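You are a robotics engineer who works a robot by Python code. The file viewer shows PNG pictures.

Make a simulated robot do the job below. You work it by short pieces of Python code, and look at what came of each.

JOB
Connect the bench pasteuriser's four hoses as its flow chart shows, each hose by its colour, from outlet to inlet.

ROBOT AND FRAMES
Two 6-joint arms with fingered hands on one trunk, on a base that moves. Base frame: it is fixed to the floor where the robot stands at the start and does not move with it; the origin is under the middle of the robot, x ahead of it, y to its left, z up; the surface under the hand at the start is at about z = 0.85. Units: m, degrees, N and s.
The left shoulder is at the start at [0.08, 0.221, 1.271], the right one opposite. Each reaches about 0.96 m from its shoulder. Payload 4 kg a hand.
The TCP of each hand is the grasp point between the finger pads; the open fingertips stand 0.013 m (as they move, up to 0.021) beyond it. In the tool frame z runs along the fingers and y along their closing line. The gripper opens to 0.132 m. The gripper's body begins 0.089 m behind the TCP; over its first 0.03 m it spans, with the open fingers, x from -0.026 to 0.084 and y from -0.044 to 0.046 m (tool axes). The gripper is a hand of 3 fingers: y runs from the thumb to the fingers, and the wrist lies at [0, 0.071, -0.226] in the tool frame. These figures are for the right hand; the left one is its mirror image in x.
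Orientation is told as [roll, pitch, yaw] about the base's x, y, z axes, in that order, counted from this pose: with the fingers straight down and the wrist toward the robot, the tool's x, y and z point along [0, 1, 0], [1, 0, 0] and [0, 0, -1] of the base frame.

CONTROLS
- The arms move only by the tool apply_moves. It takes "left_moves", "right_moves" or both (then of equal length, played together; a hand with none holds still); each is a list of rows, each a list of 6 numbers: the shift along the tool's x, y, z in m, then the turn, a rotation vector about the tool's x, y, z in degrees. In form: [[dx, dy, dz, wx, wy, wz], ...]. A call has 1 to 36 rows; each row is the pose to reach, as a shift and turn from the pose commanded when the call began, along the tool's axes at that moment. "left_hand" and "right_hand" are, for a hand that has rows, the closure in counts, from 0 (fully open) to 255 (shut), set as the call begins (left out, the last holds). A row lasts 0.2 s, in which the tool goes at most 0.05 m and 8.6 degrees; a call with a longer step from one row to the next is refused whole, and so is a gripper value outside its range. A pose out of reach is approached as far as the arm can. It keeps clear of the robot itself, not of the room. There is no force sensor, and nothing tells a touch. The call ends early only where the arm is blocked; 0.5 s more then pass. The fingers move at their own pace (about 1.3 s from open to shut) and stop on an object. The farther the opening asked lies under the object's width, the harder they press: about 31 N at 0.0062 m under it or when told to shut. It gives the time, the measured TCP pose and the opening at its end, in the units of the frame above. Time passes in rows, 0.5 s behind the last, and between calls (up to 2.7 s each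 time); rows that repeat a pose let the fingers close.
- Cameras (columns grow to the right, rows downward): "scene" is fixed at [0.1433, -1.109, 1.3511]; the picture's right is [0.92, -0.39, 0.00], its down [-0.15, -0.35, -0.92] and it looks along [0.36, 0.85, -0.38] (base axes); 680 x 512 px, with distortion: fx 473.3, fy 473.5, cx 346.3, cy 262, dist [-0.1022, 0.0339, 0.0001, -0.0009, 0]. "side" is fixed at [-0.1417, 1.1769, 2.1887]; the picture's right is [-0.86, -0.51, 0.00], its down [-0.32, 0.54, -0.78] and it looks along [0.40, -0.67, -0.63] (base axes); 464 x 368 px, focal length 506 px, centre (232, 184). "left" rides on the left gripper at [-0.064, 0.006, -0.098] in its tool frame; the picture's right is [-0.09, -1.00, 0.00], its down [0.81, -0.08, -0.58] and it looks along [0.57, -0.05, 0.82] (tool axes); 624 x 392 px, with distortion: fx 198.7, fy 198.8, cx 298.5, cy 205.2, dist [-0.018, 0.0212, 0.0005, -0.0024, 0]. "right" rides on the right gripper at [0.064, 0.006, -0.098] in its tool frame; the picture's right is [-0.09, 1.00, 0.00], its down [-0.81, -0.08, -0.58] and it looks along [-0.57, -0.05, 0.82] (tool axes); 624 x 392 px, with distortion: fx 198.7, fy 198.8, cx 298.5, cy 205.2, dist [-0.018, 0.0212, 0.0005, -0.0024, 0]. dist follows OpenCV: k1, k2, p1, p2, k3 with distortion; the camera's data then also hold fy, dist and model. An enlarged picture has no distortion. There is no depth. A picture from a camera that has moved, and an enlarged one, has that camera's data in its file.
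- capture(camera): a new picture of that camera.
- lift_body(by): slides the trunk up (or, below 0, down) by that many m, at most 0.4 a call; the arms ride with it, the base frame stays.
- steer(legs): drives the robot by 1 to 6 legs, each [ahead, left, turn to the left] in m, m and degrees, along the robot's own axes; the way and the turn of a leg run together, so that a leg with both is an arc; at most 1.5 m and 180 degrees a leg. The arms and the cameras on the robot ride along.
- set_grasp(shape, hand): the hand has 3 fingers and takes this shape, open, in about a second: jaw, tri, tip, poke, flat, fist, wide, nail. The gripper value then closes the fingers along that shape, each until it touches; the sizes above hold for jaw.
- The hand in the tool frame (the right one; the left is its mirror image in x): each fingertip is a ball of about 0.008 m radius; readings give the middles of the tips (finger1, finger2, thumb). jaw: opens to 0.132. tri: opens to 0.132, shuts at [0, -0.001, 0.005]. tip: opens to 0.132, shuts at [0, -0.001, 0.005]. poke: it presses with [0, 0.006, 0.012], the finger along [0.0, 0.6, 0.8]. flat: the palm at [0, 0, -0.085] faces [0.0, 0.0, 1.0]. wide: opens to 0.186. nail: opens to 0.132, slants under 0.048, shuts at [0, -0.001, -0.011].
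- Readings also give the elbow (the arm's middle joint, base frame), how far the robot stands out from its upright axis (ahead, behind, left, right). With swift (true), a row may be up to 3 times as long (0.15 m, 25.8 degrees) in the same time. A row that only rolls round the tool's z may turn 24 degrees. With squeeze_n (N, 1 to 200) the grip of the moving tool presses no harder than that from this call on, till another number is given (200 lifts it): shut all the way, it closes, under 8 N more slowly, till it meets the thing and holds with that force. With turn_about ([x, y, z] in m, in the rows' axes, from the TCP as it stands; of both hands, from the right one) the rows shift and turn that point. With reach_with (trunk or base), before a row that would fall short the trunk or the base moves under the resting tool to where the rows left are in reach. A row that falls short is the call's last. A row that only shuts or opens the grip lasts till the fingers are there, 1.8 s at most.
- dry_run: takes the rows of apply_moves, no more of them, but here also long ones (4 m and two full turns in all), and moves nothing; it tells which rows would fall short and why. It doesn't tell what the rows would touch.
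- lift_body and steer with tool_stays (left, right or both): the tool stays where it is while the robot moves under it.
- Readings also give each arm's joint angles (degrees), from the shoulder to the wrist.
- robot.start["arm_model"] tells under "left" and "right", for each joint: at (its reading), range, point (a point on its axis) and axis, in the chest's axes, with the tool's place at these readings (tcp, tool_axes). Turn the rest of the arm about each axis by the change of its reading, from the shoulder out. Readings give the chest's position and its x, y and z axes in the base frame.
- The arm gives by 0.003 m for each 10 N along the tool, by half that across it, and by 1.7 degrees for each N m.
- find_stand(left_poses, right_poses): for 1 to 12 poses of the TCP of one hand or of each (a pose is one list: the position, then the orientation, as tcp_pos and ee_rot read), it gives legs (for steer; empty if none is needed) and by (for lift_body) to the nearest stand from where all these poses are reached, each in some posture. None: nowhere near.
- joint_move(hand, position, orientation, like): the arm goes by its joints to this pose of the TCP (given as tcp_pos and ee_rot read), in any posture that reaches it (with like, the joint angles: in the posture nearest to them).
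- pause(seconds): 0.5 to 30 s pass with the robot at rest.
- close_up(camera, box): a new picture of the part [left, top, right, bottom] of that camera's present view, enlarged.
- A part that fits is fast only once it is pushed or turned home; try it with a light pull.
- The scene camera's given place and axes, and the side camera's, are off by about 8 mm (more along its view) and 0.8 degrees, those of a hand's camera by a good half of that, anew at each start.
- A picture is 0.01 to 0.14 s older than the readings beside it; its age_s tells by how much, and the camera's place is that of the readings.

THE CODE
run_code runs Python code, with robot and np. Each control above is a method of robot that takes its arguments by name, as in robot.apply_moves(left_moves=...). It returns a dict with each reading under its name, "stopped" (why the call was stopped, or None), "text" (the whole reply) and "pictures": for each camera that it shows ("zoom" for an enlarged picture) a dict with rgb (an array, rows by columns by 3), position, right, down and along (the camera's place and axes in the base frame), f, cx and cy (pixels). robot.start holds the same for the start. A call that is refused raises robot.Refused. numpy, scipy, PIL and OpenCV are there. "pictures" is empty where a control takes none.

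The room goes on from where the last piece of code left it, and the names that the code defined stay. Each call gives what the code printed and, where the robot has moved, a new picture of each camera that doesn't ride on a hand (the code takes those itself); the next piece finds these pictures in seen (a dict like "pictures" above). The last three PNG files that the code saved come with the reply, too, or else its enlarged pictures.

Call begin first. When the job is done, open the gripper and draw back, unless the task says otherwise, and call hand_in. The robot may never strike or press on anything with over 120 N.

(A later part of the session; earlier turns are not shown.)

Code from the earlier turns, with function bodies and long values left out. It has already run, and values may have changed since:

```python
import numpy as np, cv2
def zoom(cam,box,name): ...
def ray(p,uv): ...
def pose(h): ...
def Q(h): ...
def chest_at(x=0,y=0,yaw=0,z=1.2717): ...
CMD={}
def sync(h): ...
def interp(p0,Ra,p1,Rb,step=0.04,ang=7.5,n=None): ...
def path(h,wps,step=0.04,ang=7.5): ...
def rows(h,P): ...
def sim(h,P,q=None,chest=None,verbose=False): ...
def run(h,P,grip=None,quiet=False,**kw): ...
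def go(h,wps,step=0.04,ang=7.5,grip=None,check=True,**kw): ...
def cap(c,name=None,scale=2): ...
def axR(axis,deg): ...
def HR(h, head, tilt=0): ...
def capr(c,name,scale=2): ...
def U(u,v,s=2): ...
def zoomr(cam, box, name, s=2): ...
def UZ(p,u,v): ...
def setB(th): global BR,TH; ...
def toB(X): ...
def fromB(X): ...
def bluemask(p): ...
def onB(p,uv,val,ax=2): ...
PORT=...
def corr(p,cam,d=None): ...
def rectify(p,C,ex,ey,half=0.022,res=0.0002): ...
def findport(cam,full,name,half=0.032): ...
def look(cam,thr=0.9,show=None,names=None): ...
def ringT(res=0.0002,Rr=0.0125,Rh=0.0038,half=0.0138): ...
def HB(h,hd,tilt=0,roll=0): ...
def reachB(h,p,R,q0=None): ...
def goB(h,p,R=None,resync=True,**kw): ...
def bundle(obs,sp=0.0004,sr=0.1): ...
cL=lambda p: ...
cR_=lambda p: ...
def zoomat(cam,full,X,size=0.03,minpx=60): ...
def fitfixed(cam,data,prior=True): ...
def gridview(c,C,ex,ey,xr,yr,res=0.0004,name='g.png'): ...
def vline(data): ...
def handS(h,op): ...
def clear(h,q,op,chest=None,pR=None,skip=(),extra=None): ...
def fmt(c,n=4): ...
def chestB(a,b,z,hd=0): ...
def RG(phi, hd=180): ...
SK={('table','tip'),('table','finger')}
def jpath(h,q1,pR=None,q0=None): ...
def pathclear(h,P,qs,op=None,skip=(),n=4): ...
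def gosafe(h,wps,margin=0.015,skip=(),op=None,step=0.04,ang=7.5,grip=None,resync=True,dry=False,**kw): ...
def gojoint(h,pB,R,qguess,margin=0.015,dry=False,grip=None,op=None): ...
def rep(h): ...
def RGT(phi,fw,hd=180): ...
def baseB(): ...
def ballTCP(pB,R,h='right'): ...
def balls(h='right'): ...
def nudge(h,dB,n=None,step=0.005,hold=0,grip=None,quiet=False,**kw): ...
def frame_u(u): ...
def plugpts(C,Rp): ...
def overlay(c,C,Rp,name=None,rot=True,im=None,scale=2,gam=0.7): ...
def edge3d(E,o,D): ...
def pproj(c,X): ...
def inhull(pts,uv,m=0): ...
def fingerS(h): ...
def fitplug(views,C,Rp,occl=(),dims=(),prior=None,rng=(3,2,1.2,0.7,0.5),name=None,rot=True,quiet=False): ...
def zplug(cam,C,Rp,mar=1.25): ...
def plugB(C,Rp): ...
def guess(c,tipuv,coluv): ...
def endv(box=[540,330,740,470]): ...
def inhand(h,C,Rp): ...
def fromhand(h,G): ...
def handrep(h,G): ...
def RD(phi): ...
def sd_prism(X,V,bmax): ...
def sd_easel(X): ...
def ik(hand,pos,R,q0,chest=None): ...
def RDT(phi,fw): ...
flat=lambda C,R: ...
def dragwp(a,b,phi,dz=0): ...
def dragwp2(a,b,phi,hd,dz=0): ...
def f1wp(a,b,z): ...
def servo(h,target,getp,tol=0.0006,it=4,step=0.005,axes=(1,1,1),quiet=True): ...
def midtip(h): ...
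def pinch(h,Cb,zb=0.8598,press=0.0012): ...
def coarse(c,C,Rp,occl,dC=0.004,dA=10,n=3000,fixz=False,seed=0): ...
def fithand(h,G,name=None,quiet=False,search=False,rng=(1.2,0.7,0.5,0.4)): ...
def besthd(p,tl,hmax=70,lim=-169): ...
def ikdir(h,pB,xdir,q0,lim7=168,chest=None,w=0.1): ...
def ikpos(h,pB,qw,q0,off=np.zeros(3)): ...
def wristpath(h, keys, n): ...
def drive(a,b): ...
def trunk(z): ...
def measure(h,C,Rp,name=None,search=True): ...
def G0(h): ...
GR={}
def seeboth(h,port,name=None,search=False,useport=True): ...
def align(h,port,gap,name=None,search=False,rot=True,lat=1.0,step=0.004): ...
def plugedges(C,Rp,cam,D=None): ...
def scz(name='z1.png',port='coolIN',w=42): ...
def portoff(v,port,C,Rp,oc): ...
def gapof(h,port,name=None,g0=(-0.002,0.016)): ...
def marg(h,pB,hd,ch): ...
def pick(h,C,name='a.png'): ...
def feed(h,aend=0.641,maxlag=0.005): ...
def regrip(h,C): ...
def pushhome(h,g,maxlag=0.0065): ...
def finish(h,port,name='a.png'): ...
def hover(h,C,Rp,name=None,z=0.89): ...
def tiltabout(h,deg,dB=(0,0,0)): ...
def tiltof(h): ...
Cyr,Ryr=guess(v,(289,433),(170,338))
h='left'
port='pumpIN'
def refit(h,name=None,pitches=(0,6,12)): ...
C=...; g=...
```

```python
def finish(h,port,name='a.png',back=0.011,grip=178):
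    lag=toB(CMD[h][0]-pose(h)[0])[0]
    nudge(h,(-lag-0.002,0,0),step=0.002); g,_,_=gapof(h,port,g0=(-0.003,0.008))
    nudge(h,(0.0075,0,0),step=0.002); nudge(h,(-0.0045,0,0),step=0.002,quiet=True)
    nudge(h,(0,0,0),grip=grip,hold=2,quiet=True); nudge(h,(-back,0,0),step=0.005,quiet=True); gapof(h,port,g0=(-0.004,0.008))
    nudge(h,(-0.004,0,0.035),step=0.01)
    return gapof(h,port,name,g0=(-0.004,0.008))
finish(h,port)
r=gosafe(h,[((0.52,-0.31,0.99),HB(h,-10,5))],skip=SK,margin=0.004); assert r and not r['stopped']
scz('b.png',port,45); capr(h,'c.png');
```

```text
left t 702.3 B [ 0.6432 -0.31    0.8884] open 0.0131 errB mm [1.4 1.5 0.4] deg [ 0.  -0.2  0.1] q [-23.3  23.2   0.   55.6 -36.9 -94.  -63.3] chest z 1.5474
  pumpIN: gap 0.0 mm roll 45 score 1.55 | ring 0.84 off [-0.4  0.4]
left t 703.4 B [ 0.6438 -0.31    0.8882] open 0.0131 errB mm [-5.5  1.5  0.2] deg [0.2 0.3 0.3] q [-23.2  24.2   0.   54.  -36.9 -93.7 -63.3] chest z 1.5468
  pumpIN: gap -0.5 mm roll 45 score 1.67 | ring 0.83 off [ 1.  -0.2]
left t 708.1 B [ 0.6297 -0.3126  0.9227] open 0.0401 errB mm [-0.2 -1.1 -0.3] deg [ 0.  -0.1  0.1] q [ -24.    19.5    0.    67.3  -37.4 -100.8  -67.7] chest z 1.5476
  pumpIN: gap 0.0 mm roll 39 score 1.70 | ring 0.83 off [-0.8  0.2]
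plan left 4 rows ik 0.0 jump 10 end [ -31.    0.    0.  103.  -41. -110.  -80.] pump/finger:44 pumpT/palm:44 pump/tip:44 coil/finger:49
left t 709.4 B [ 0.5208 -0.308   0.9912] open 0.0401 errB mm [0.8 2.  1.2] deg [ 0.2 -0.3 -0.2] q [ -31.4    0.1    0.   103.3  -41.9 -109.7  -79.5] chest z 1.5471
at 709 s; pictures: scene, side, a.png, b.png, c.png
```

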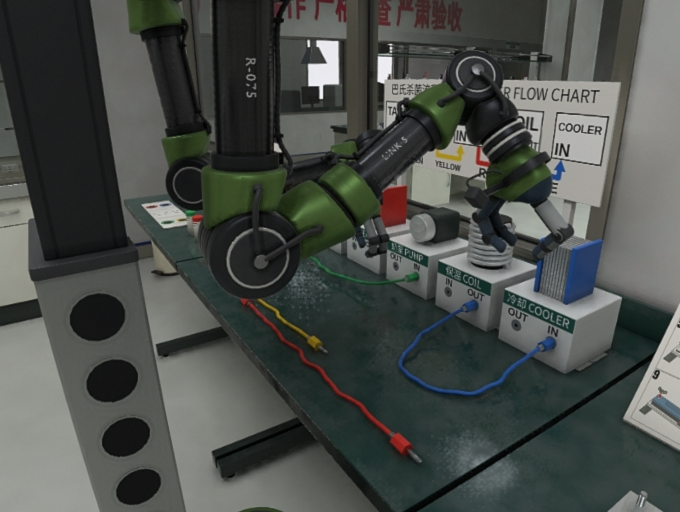

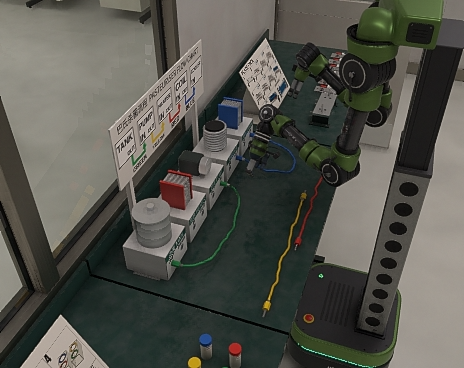

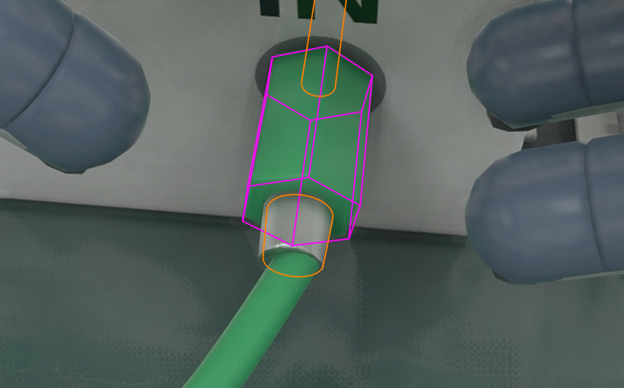

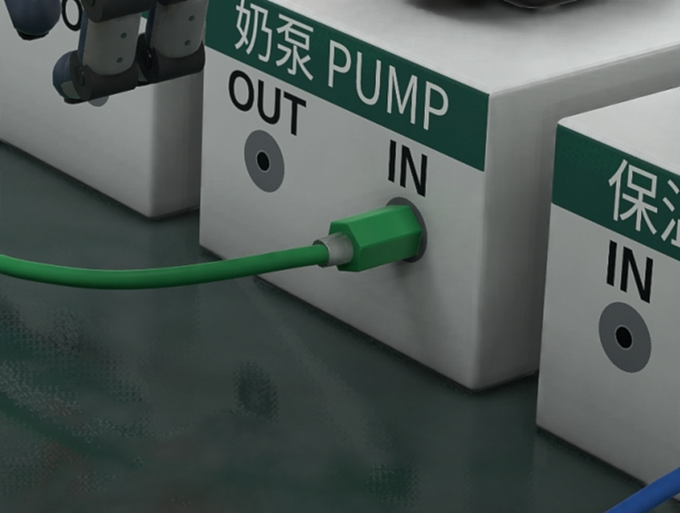

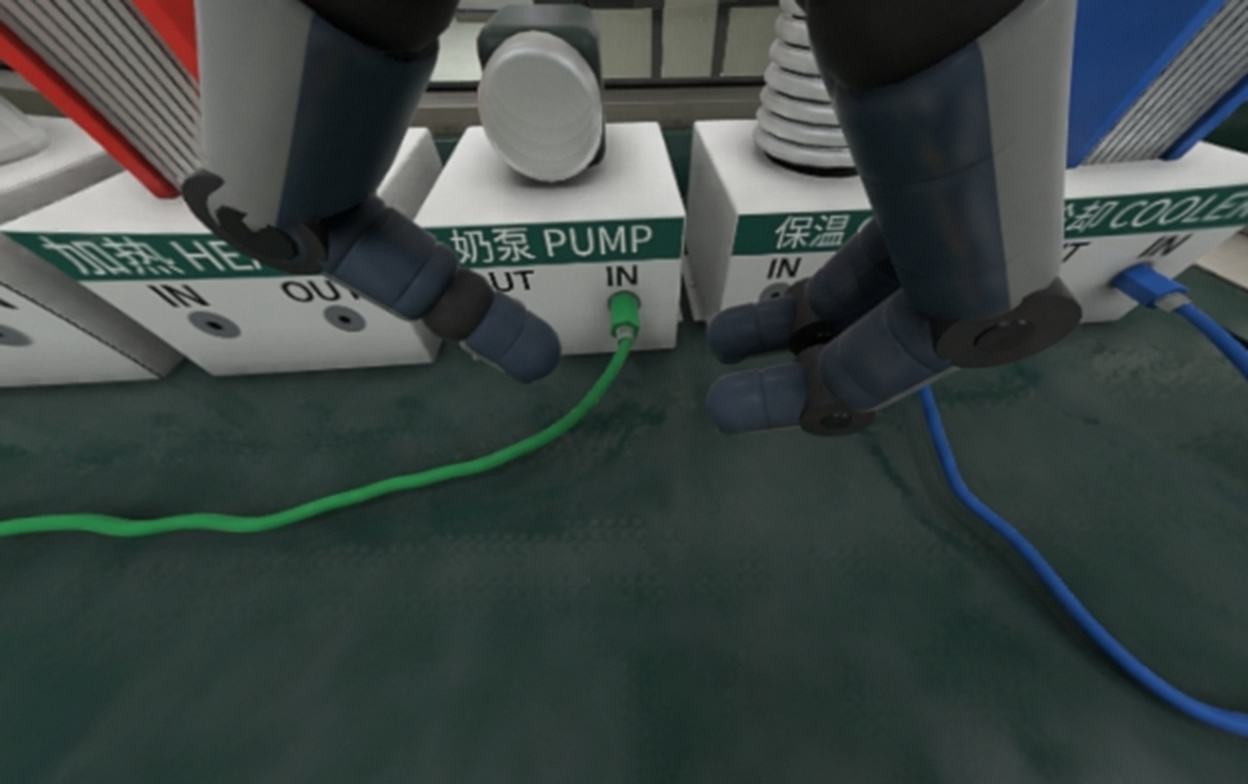

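```python
r=gosafe(h,[((0.40,-0.37,0.97),HB(h,-60,2)),((0.337,-0.388,0.915),HB(h,-88,2))],skip=SK,grip=190); assert r and not r['stopped']
C,Rp=measure(h,Cyr,Ryr,'a.png'); pL=capr(h,'b.png')
```

```text
plan left 11 rows ik 0.0 jump 5 end [ -63.  -23.    0.  111.  -37.  -71. -108.] pump/finger:143 pumpT/finger:144 pump/tip:146 table/palm:148
left t 712.2 B [ 0.3365 -0.39    0.9154] open 0.0339 errB mm [-0.5 -2.   0.4] deg [-0.1  0.4  0.3] q [ -63.1  -22.8    0.   111.5  -36.7  -72.  -107.7] chest z 1.5471
fit n [100] rms 0.089 sd mm [0.04 0.1  0.2 ] deg [0.27 0.17 0.06] {}
C [ 0.3373 -0.3857  0.8591] head -88.4 pitch 0.7 roll 0.2
at 712 s; pictures: scene, side, a.png, b.png
```

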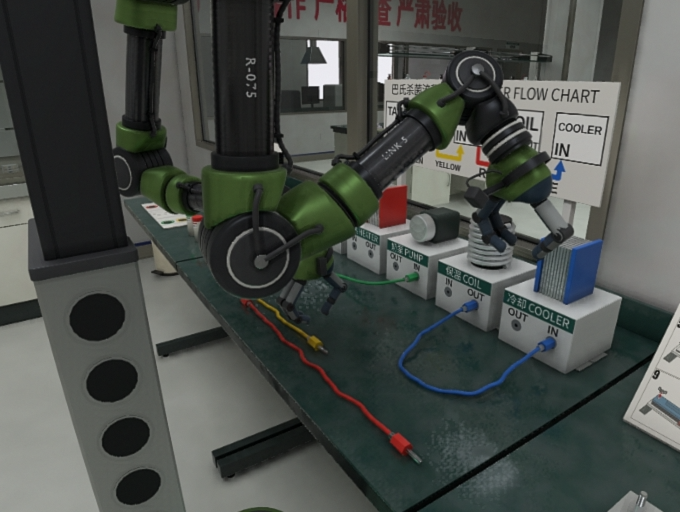

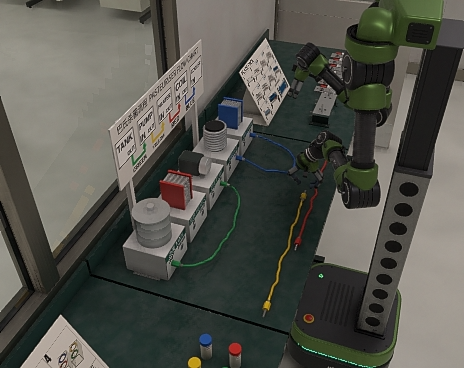

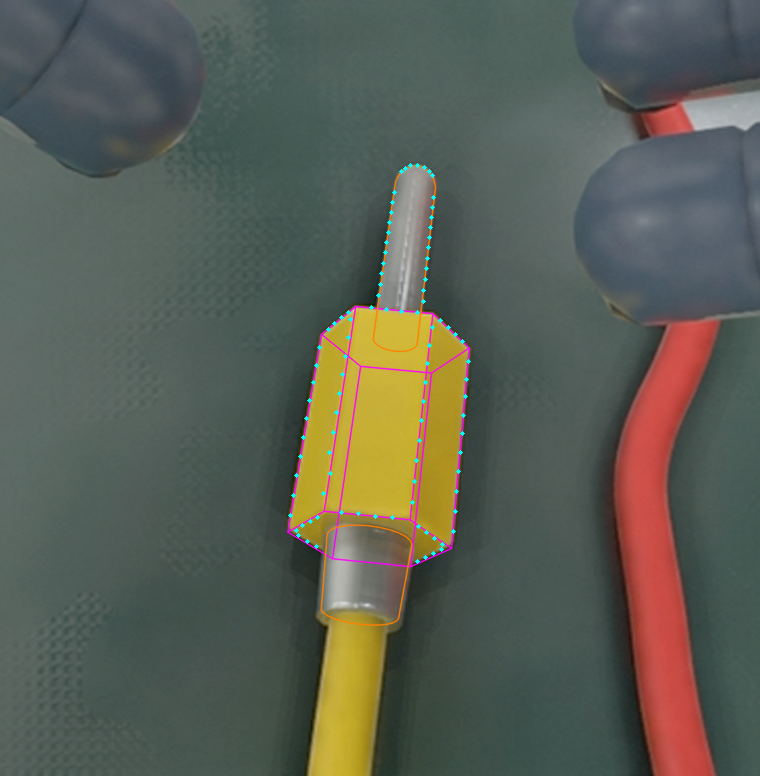

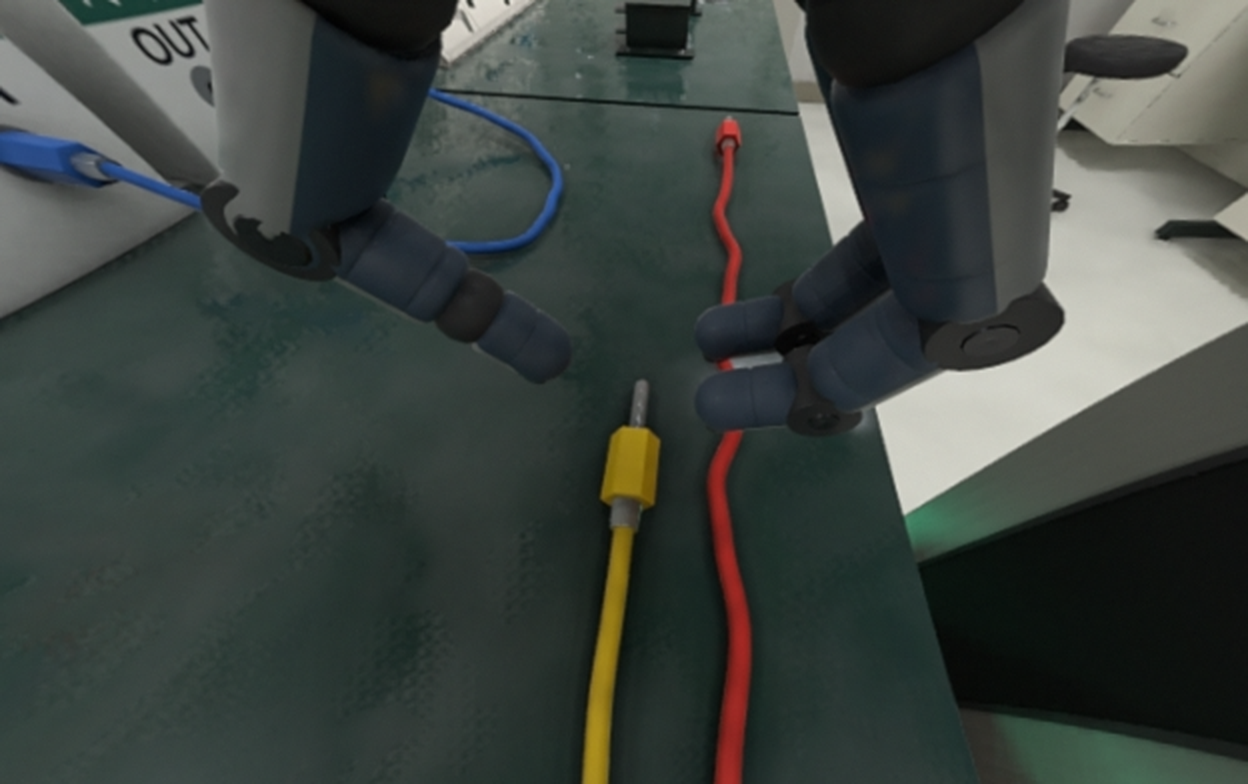

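```python
def hover(h,C,Rp,name=None,z=0.89,grip=187):
    Cb=toB(C); u=toB(Rp[:,0]); hd=np.degrees(np.arctan2(u[1],u[0]))
    r=gosafe(h,[((Cb[0],Cb[1],z),HB(h,hd,2))],skip=SK,grip=grip); assert r and not r['stopped']
    return measure(h,C,Rp,name)
def pick(h,C,name='a.png',sq=14):
    sync(h); pinch(h,toB(C),press=0.002)
    nudge(h,(0,0,0.02),step=0.007,quiet=True); nudge(h,(0,0,0),grip=255,squeeze_n=sq,hold=3)
    return fithand(h,G0(h),name,search=True)
C,Rp=hover(h,C,Rp,grip=197); G=pick(h,C,sq=18); capr(h,'b.png');
```

```text
plan left 1 rows ik 0.0 jump 5 end [ -62.  -23.    0.  107.  -38.  -68. -106.] table/palm:123 table/cam:126 table/flange:163 table/wrist:215
left t 713.0 B [ 0.3381 -0.3863  0.8904] open 0.0283 errB mm [ 0.8 -0.5  0.4] deg [-0.2 -0.1 -0.1] q [ -62.4  -22.9    0.   107.1  -37.7  -67.3 -105.7] chest z 1.5471
fit n [98] rms 0.088 sd mm [0.04 0.12 0.18] deg [0.25 0.16 0.06] {}
C [ 0.3369 -0.3868  0.8594] head -88.3 pitch 0.7 roll 0.2
down [0.8598 0.8606 0.8607] [ 0.001  -0.0001  0.001 ]
shut 0.0191 [0.861  0.8585 0.8605]
left t 721.2 B [ 0.3374 -0.3872  0.8652] open 0.0165 errB mm [-0.9  1.2 -1.9] deg [ 0.4 -0.2  0. ] q [ -63.2  -21.6    0.   102.1  -39.2  -65.  -102.6] chest z 1.5476
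fit n [78] rms 0.087 sd mm [0.09 0.23 0.26] deg [0.3  0.18 0.07] {}
C [ 0.3342 -0.3846  0.8782] head -84.3 pitch 2.8 roll 1.9 inhand mm [ -2.3   3.  -13. ] yaw -4.2 pitch-up 1.0
at 721 s; pictures: scene, side, a.png, b.png
```

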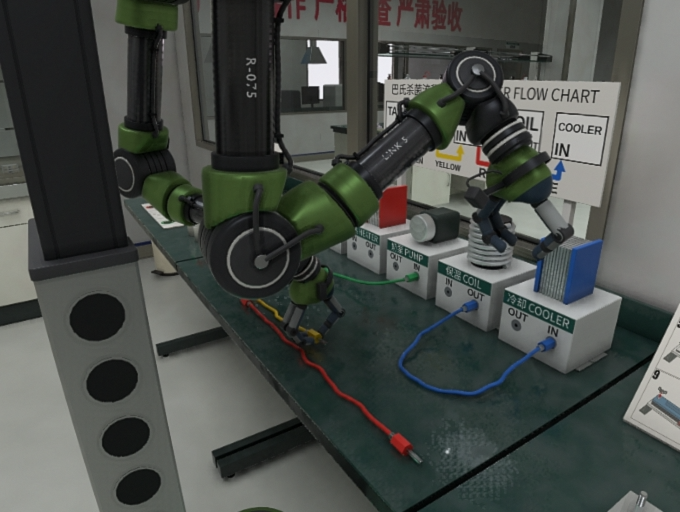

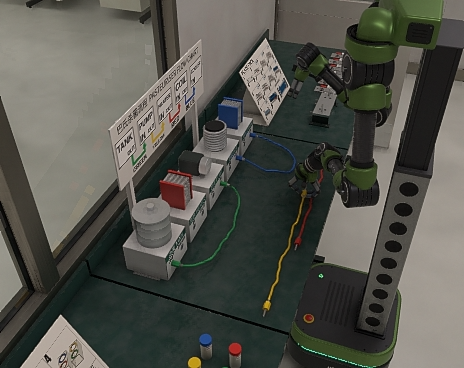

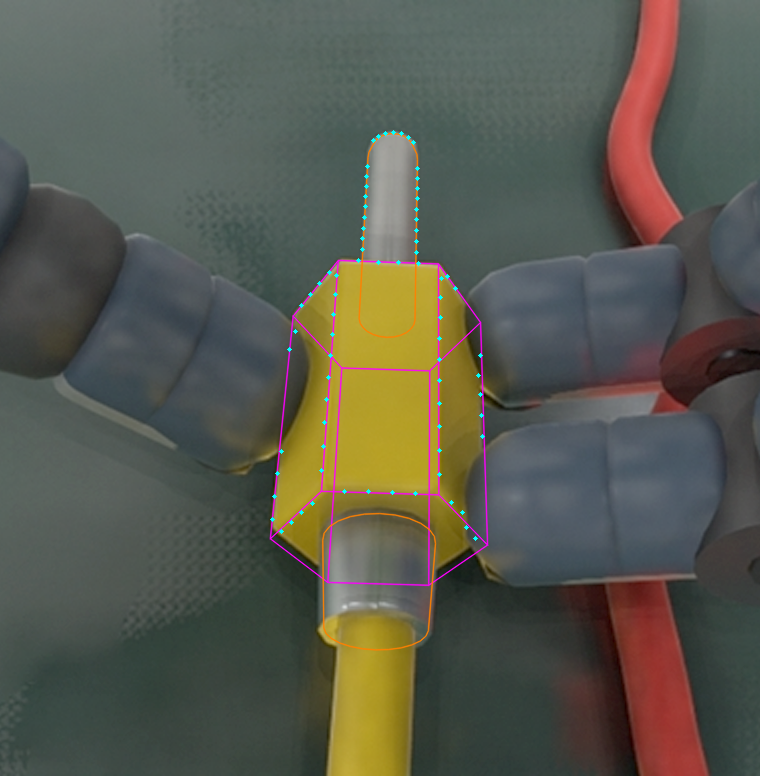

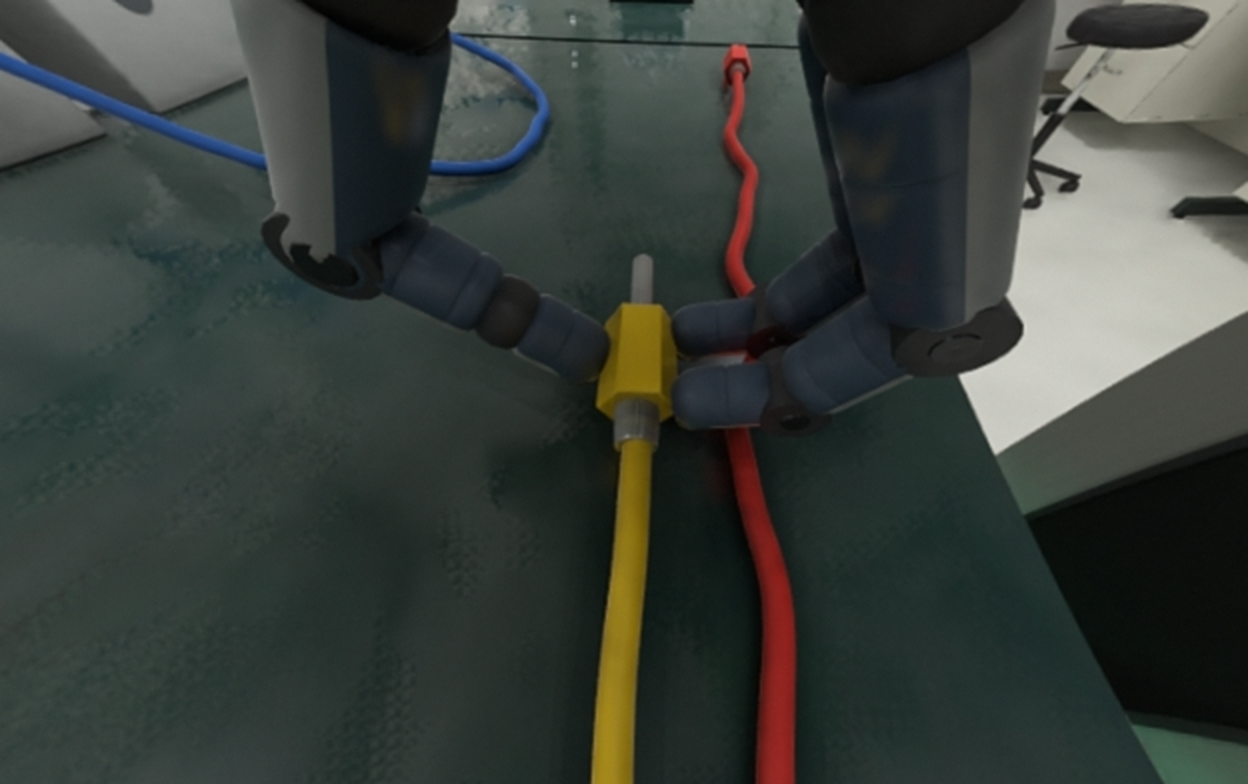

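```python
port='pumpOUT'
r=gosafe(h,[((0.36,-0.39,0.895),HB(h,-82,0)),((0.47,-0.385,0.915),HB(h,-62,0)),((0.565,-0.34,0.93),HB(h,-40,0)),((0.585,-0.245,0.925),HB(h,-15,0))],skip=SK,step=0.012,ang=4); assert r and not r['stopped']
G=fithand(h,G,'a.png',search=True); capr(h,'b.png');
```

```text
plan left 32 rows ik 0.0 jump 2 end [-18.   7.   0.  84. -40. -93. -88.] pumpT/palm:51 pump/finger:58 pumpT/flange:62 pumpT/finger:62
left t 728.9 B [ 0.5842 -0.2448  0.924 ] open 0.0162 errB mm [-0.8  0.2 -1. ] deg [-0.4  0.2 -0.3] q [-18.4   6.8   0.   84.8 -39.7 -93.  -88.6] chest z 1.5477
fit n [73] rms 0.088 sd mm [0.23 0.03 0.25] deg [0.29 0.18 0.07] {}
C [ 0.5831 -0.246   0.9357] head -11.1 pitch 1.9 roll 1.0 inhand mm [ -0.8   1.6 -11.7] yaw -4.2 pitch-up 2.0
at 729 s; pictures: scene, side, a.png, b.png
```

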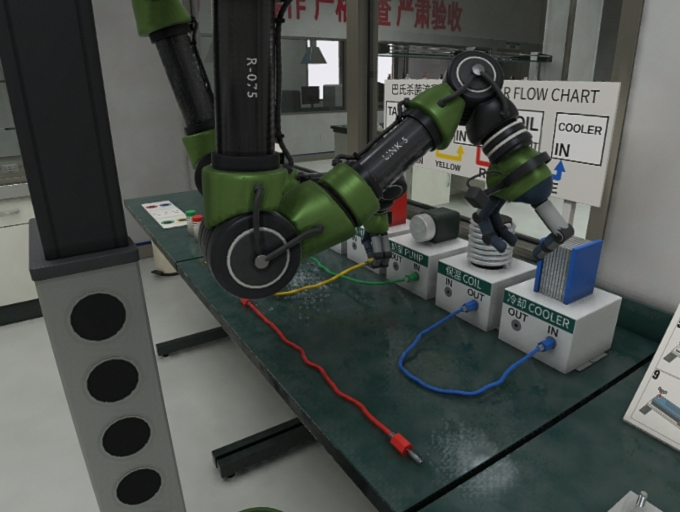

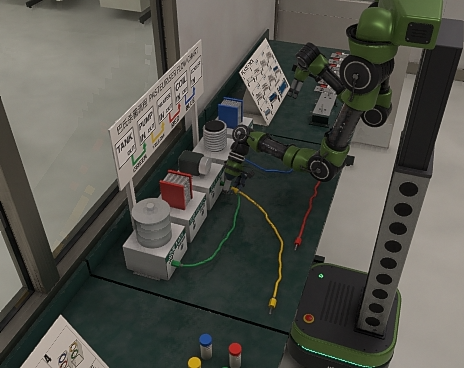

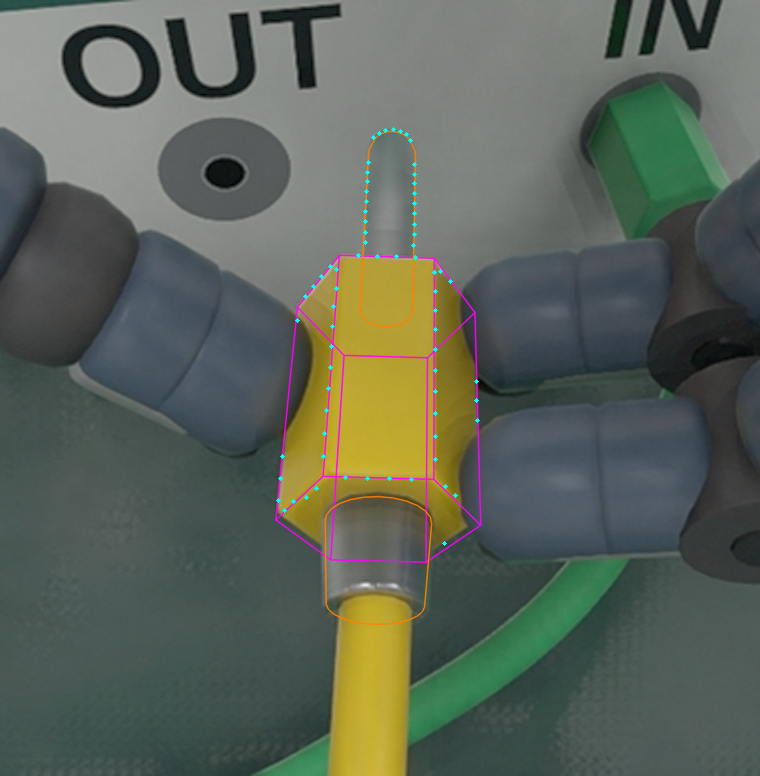

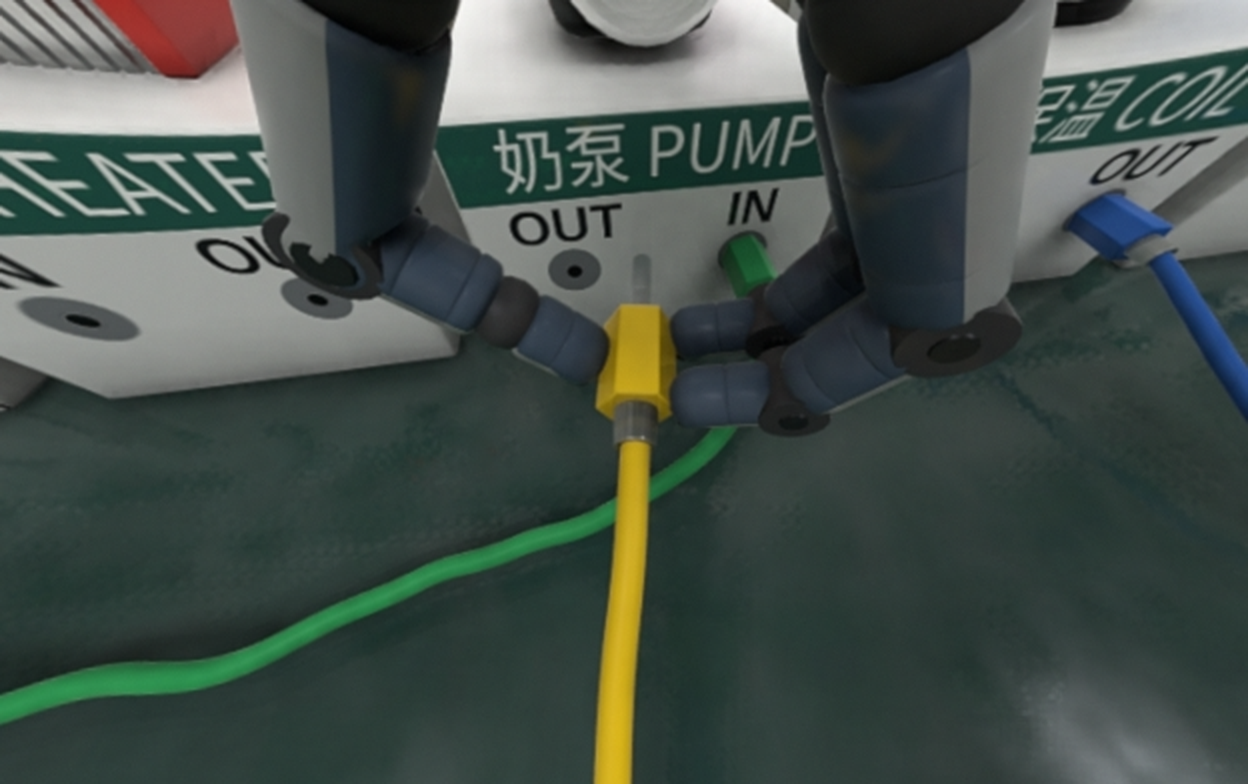

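```python
r=gosafe(h,[((0.6,-0.2288,0.905),HB(h,-4,0)),((0.603,-0.228,0.8885),HB(h,-4,0))],skip=SK,step=0.008,ang=4); assert r and not r['stopped']
GR[h]=fithand(h,G,search=True); sync(h)
align(h,port,0.010,rot=False); align(h,port,0.005,lat=0.7,rot=False); seeboth(h,port,'a.png'); rep(h); print(tiltof(h))
vs=zoom('side',[160,130,270,215],'b.png'); vc=zoom('scene',[350,180,480,310],'c.png'); print(fmt(clear(h,Q(h),0.017,pR=pose(h))[:6]))
```

```text
plan left 7 rows ik 0.0 jump 3 end [-15.  13.   0.  71. -39. -92. -77.] pumpT/flange:35 pumpT/palm:39 pump/palm:40 pump/finger:43
left t 730.7 B [ 0.6041 -0.2284  0.8904] open 0.0165 errB mm [ 1.1 -0.4  1.9] deg [ 0.1 -0.   0.2] q [-15.6  12.    0.   72.1 -39.2 -92.9 -77.2] chest z 1.5477
fit n [72] rms 0.107 sd mm [0.18 0.06 0.22] deg [0.33 0.2  0.08] {}
C [ 0.604  -0.2295  0.9004] head -0.0 pitch 4.5 roll 2.4 inhand mm [ -0.    1.1 -10. ] yaw -3.8 pitch-up 4.5
fit n [72] rms 0.107 sd mm [0.17 0.06 0.21] deg [0.33 0.2  0.09] {}
  port 0.91 off [-0.2  0.6] | tip-port mm [-19.4  -0.5   2.1] yaw 0.1 pitch 4.6 | inhand mm [ 0.   1.1 -9.9] yaw -3.9 pitch-up 4.6
fit n [72] rms 0.081 sd mm [0.22 0.07 0.26] deg [0.29 0.18 0.07] {}
  port 0.92 off [-0.4  0. ] | tip-port mm [-11.5   0.4   0.9] yaw 0.2 pitch 2.9 | inhand mm [ -0.8   1.7 -11.9] yaw -4.0 pitch-up 2.8
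fit n [73] rms 0.083 sd mm [0.21 0.06 0.25] deg [0.28 0.18 0.07] {}
  port 0.91 off [-1.  -0.2] | tip-port mm [-5.  -0.3  0.5] yaw 0.1 pitch 3.1 | inhand mm [ -0.5   0.9 -11.6] yaw -3.9 pitch-up 2.9
left t 732.7 B [ 0.6189 -0.2292  0.8875] open 0.0165 errB mm [-1.  -1.  -0.2] deg [ 0.1 -0.1 -0. ] q [-15.1  14.8   0.   67.9 -39.2 -91.4 -76.8] chest z 1.5477
0.11303490246870611
pumpT/flange:19 pumpT/palm:24 table/tip:24 pump/palm:26
at 733 s; pictures: scene, side, a.png, b.png, c.png
```

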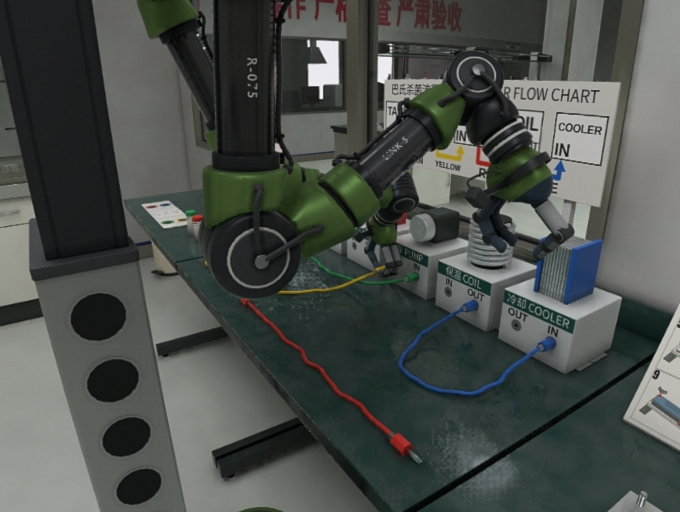

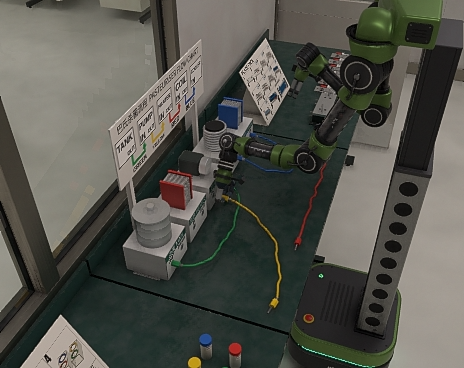

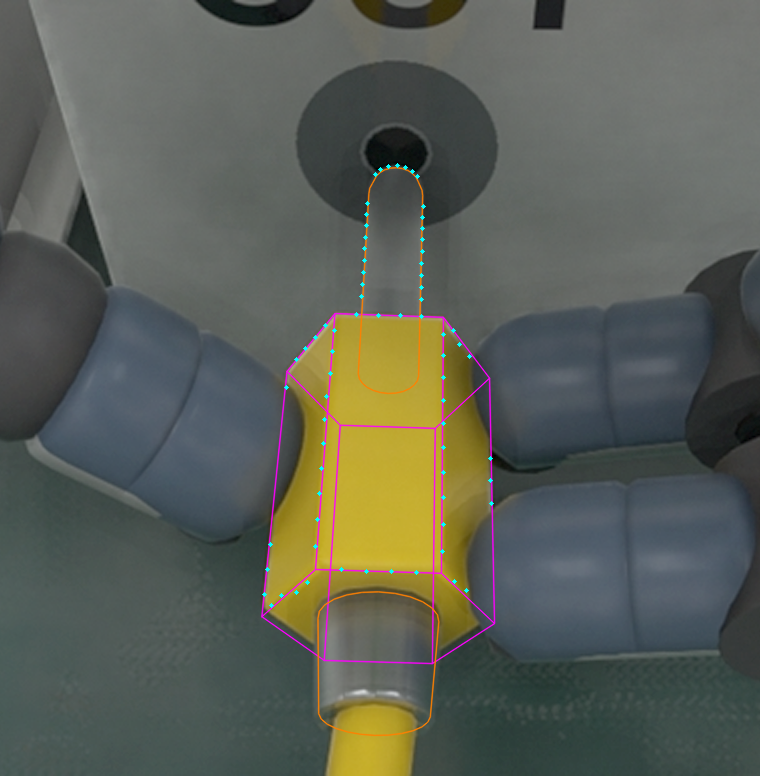

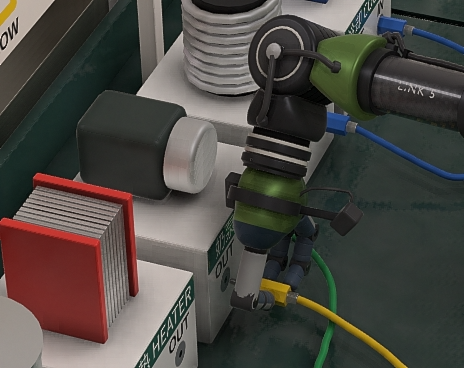

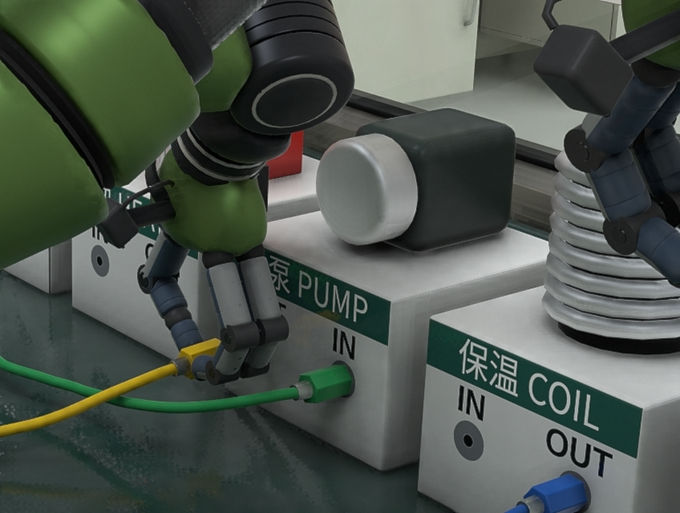

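```python
def tri(items):
    A=np.zeros((3,3));b=np.zeros(3)
    for p,uv in items:
        o,d=ray(p,uv); d=d/np.linalg.norm(d); M=np.eye(3)-np.outer(d,d); A+=M;b+=M@o
    return toB(np.linalg.solve(A,b))
print('head face',tri([(corr(vs,'side'),(203,156)),(corr(vc,'scene'),(350,192))]))
print('clamp',[np.round(onB(corr(vs,'side'),uv,-0.222,1),3) for uv in [(226,175),(225,205)]])
p,R=CMD[h]; W=[(0.002,0.0002,-0.0002),(0.004,0.0002,-0.0003),(0.006,0.0002,-0.0003),(0.008,0.0002,-0.0002),(0.010,0.0002,0.0006),(0.012,0.0002,0.0014)]
r=run(h,[(p+fromB(w),R) for w in W]); g,C,Rp=gapof(h,port,'a.png',g0=(0.012,0.03))
```

```text
head face [ 0.6998 -0.2702  1.0081]
clamp [array([ 0.658, -0.222,  1.032]), array([ 0.66 , -0.222,  0.997])]
left t 734.5 B [ 0.6314 -0.2289  0.8881] open 0.0165 errB mm [-0.5 -1.  -1. ] deg [ 0.1 -0.   0. ] q [-14.7  16.9   0.   65.1 -39.3 -90.6 -76.6] chest z 1.5477
  pumpOUT: gap 22.8 mm roll 3 score 1.59 | ring 0.83 off [ 0.6 -0.4]
at 735 s; pictures: scene, side, a.png
```

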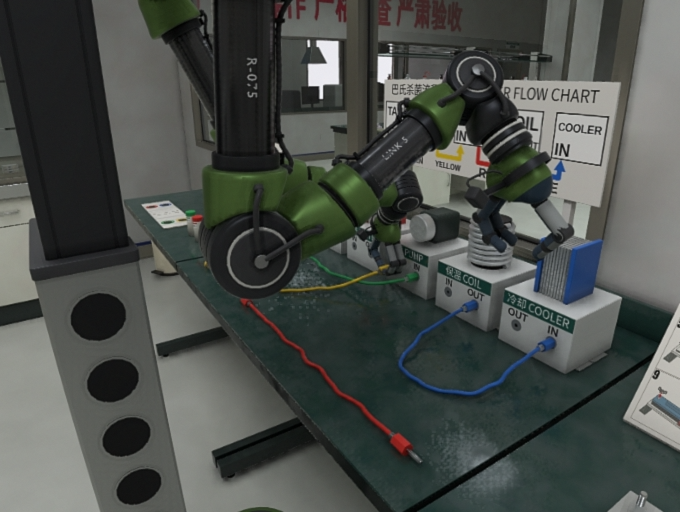

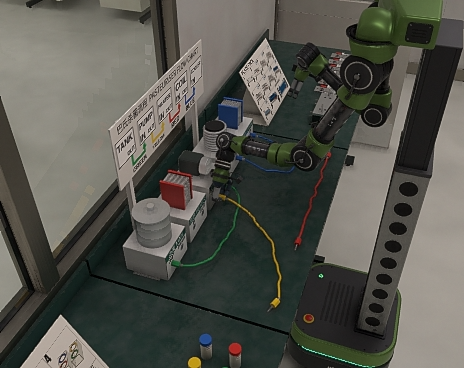

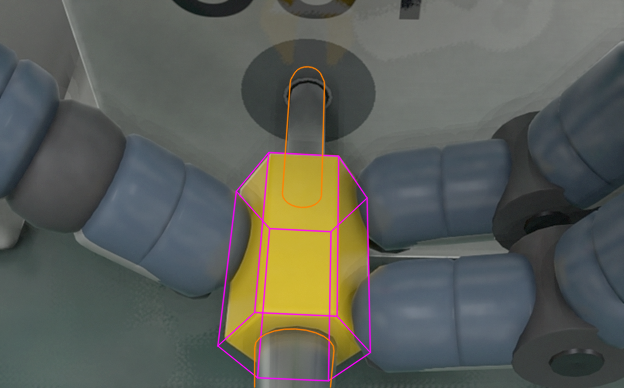

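```python
def stage2(h,port,tilt=2.5):
    nudge(h,(-0.001,0,0),grip=194,hold=2); sync(h); pB=toB(pose(h)[0])
    r=run(h,interp(*CMD[h],fromB((pB[0]-0.008,toB(PORT[port])[1],0.8895)),HB(h,0,tilt),0.003,2))
    g,C,Rp=gapof(h,port,'a.png',g0=(0.002,0.024)); print(toB(C)); return g,C,Rp
nudge(h,(0.002,0,0.0007),step=0.0015); ok=feed(h,0.6415); g,C,Rp=gapof(h,port,'b.png',g0=(0.006,0.024))
if g<0.015: g,C,Rp=stage2(h,port)
```

```text
left t 735.5 B [ 0.6335 -0.2275  0.8906] open 0.0164 errB mm [-0.4  0.5  0.8] deg [0.  0.1 0. ] q [-14.7  17.3   0.   64.8 -39.3 -90.6 -76.6] chest z 1.5477
left t 736.5 B [ 0.635  -0.2287  0.8897] open 0.0164 errB mm [-1.9 -0.8 -0.1] deg [-0.1  0.  -0.1] q [-14.5  17.7   0.   64.1 -39.3 -90.4 -76.6] chest z 1.5477
left t 737.6 B [ 0.6389 -0.2275  0.8886] open 0.0163 errB mm [-1.1  0.5 -1.2] deg [-0.1  0.1 -0.1] q [-14.4  18.3   0.   63.2 -39.3 -90.1 -76.6] chest z 1.5473
left t 738.6 B [ 0.6402 -0.2275  0.8906] open 0.0162 errB mm [-2.7  0.4  0.8] deg [0.  0.1 0. ] q [-14.4  18.8   0.   62.6 -39.3 -90.  -76.5] chest z 1.5473
left t 739.2 B [ 0.6415 -0.2286  0.8893] open 0.0162 errB mm [-4.  -0.6 -0.5] deg [-0.  -0.  -0.1] q [-14.3  19.    0.   62.1 -39.3 -89.9 -76.5] chest z 1.5487
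left t 739.6 B [ 0.6418 -0.2286  0.8893] open 0.0162 errB mm [-4.9 -0.7 -0.5] deg [ 0.1  0.1 -0.1] q [-14.3  19.2   0.   61.8 -39.3 -89.8 -76.5] chest z 1.5487
  pumpOUT: gap 12.0 mm roll 0 score 1.65 | ring 0.90 off [-1.4  0.6]
left t 740.8 B [ 0.6457 -0.2271  0.8893] open 0.0317 errB mm [-0.   0.9 -0.5] deg [-0.  -0.1 -0. ] q [-14.2  19.4   0.   61.5 -39.4 -89.5 -76.3] chest z 1.5473
left t 741.8 B [ 0.6372 -0.2283  0.8893] open 0.0317 errB mm [-0.4  0.5 -0.2] deg [ 0.1  0.2 -0.2] q [-14.8  17.2   0.   64.8 -39.2 -91.3 -72.3] chest z 1.5473
  pumpOUT: gap 11.5 mm roll 3 score 1.91 | ring 0.88 off [-0.8  1. ]
[ 0.6408 -0.2293  0.902 ]
at 742 s; pictures: scene, side, b.png, a.png
```

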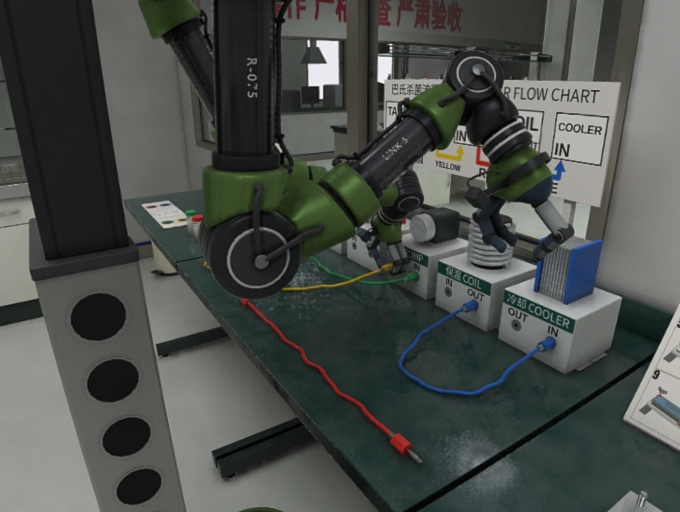

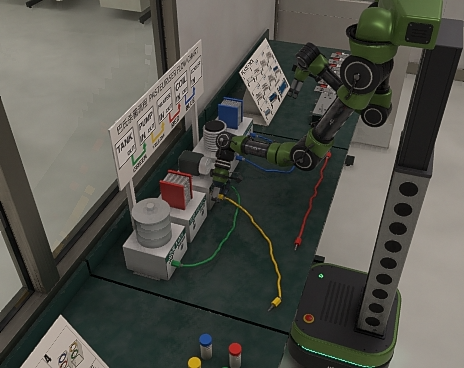

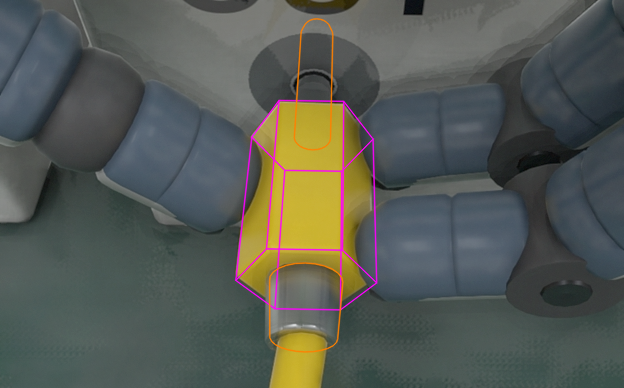

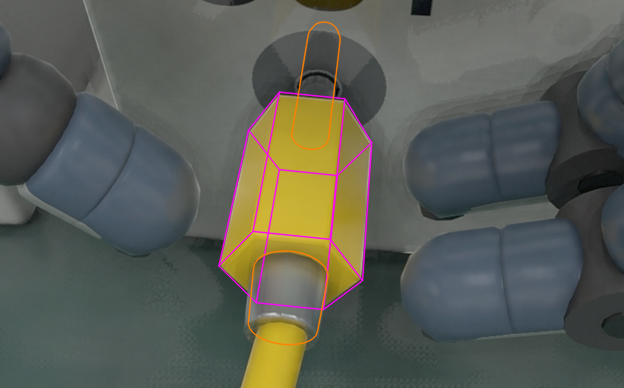

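```python
regrip(h,C); pushhome(h,g,0.007); g,C,Rp=gapof(h,port,'a.png')
```

```text
regrip [ 0.1  1.5 -0.6] 0.0153 [[ 0.6191 -0.2419  0.9008]
 [ 0.6427 -0.2455  0.9007]
 [ 0.6304 -0.2134  0.9024]]
  a 0.6325 left 10.3 lag 1.3 open 0.0141 [1.2 0.1]
  a 0.6324 left 10.4 lag 3.9 open 0.0140 [ 2.1 -0.2]
  a 0.6328 left 10.0 lag 6.0 open 0.0142 [ 2.2 -0.3]
  a 0.6337 left 9.2 lag 7.7 open 0.0141 [ 1.7 -1.2]
  pumpOUT: gap 11.0 mm roll 3 score 1.83 | ring 0.87 off [ 0.2 -0.8]
at 748 s; pictures: scene, side, a.png
```

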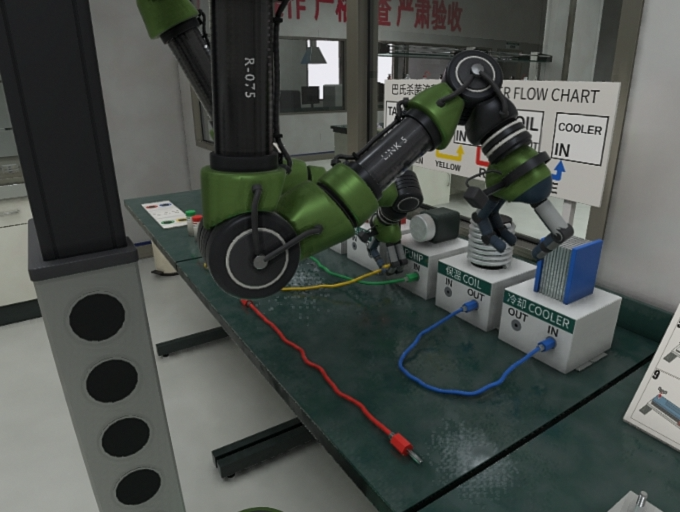

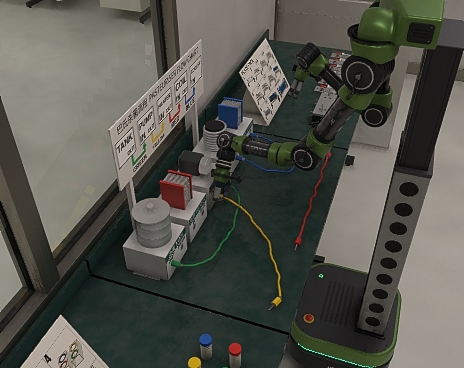

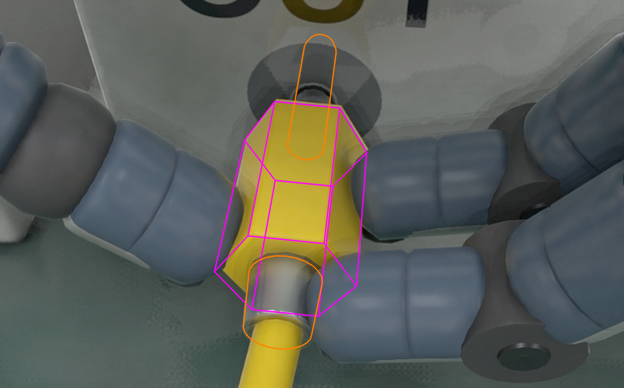

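```python
nudge(h,(-0.005,0.002,0),step=0.0015); g,C,Rp=gapof(h,port,'b.png'); pushhome(h,g,0.007); g,C,Rp=gapof(h,port,'a.png')
```

```text
left t 749.8 B [ 0.6337 -0.2297  0.89  ] open 0.0142 errB mm [-2.6 -0.4  0.2] deg [ 0.1 -0.  -0.1] q [-14.9  16.8   0.   65.5 -39.2 -91.4 -72.5] chest z 1.5475
  pumpOUT: gap 10.0 mm roll 0 score 1.79 | ring 0.87 off [0.8 1.2]
  a 0.6340 left 9.8 lag 4.8 open 0.0135 [-0.1  0. ]
  a 0.6350 left 8.7 lag 6.3 open 0.0145 [ 1.3 -0.1]
  a 0.6356 left 8.2 lag 8.2 open 0.0145 [ 1.4 -0.1]
  pumpOUT: gap 10.2 mm roll 3 score 1.80 | ring 0.88 off [-0.6 -0.4]
at 753 s; pictures: scene, side, b.png, a.png
```

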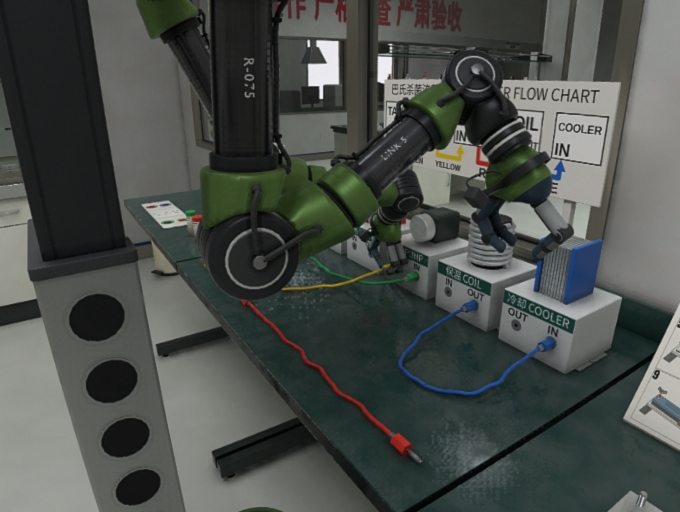

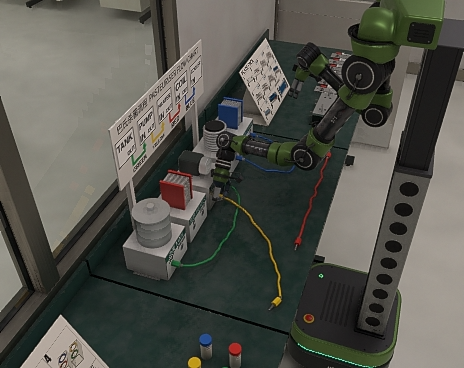

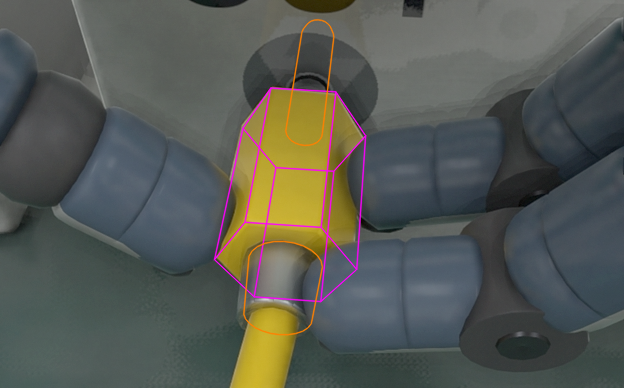

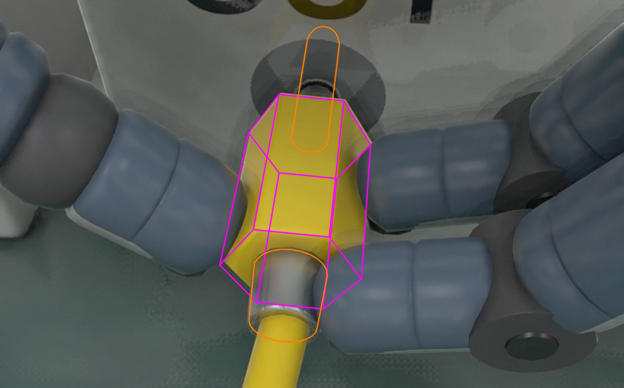

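```python
nudge(h,(-0.004,0,0),step=0.002)
g,C,Rp=gapof(h,port); GR[h]=inhand(h,C,Rp); best=refit(h,pitches=(0,-3)); print(balls(h)); scz('b.png',port,30);
```

```text
left t 753.5 B [ 0.6366 -0.2296  0.8891] open 0.0145 errB mm [-3.2 -0.3 -0.7] deg [ 0.1  0.1 -0.3] q [-14.7  17.4   0.   64.4 -39.3 -91.1 -72.4] chest z 1.5475
  pumpOUT: gap 8.0 mm roll 3 score 1.82 | ring 0.88 off [ 0.6 -0.6]
fit n [47] rms 0.061 sd mm [0.34 0.11 0.31] deg [0.28 0.32 0.16] {}
0 C [ 0.6449 -0.2279  0.9001] head -0.9 pitch 1.5 roll 3.0 inhand mm [  8.7  -1.8 -10.6] yaw 0.4 pitch-up -0.7
fit n [47] rms 0.061 sd mm [0.34 0.11 0.31] deg [0.28 0.32 0.16] {}
-3 C [ 0.6449 -0.2279  0.9001] head -0.9 pitch 1.4 roll 3.0 inhand mm [  8.7  -1.8 -10.6] yaw 0.4 pitch-up -0.8
[[ 0.6241 -0.2405  0.8999]
 [ 0.6475 -0.2449  0.9012]
 [ 0.637  -0.2142  0.9023]]
at 754 s; pictures: scene, side, p0.png, p-3.png, b.png
```

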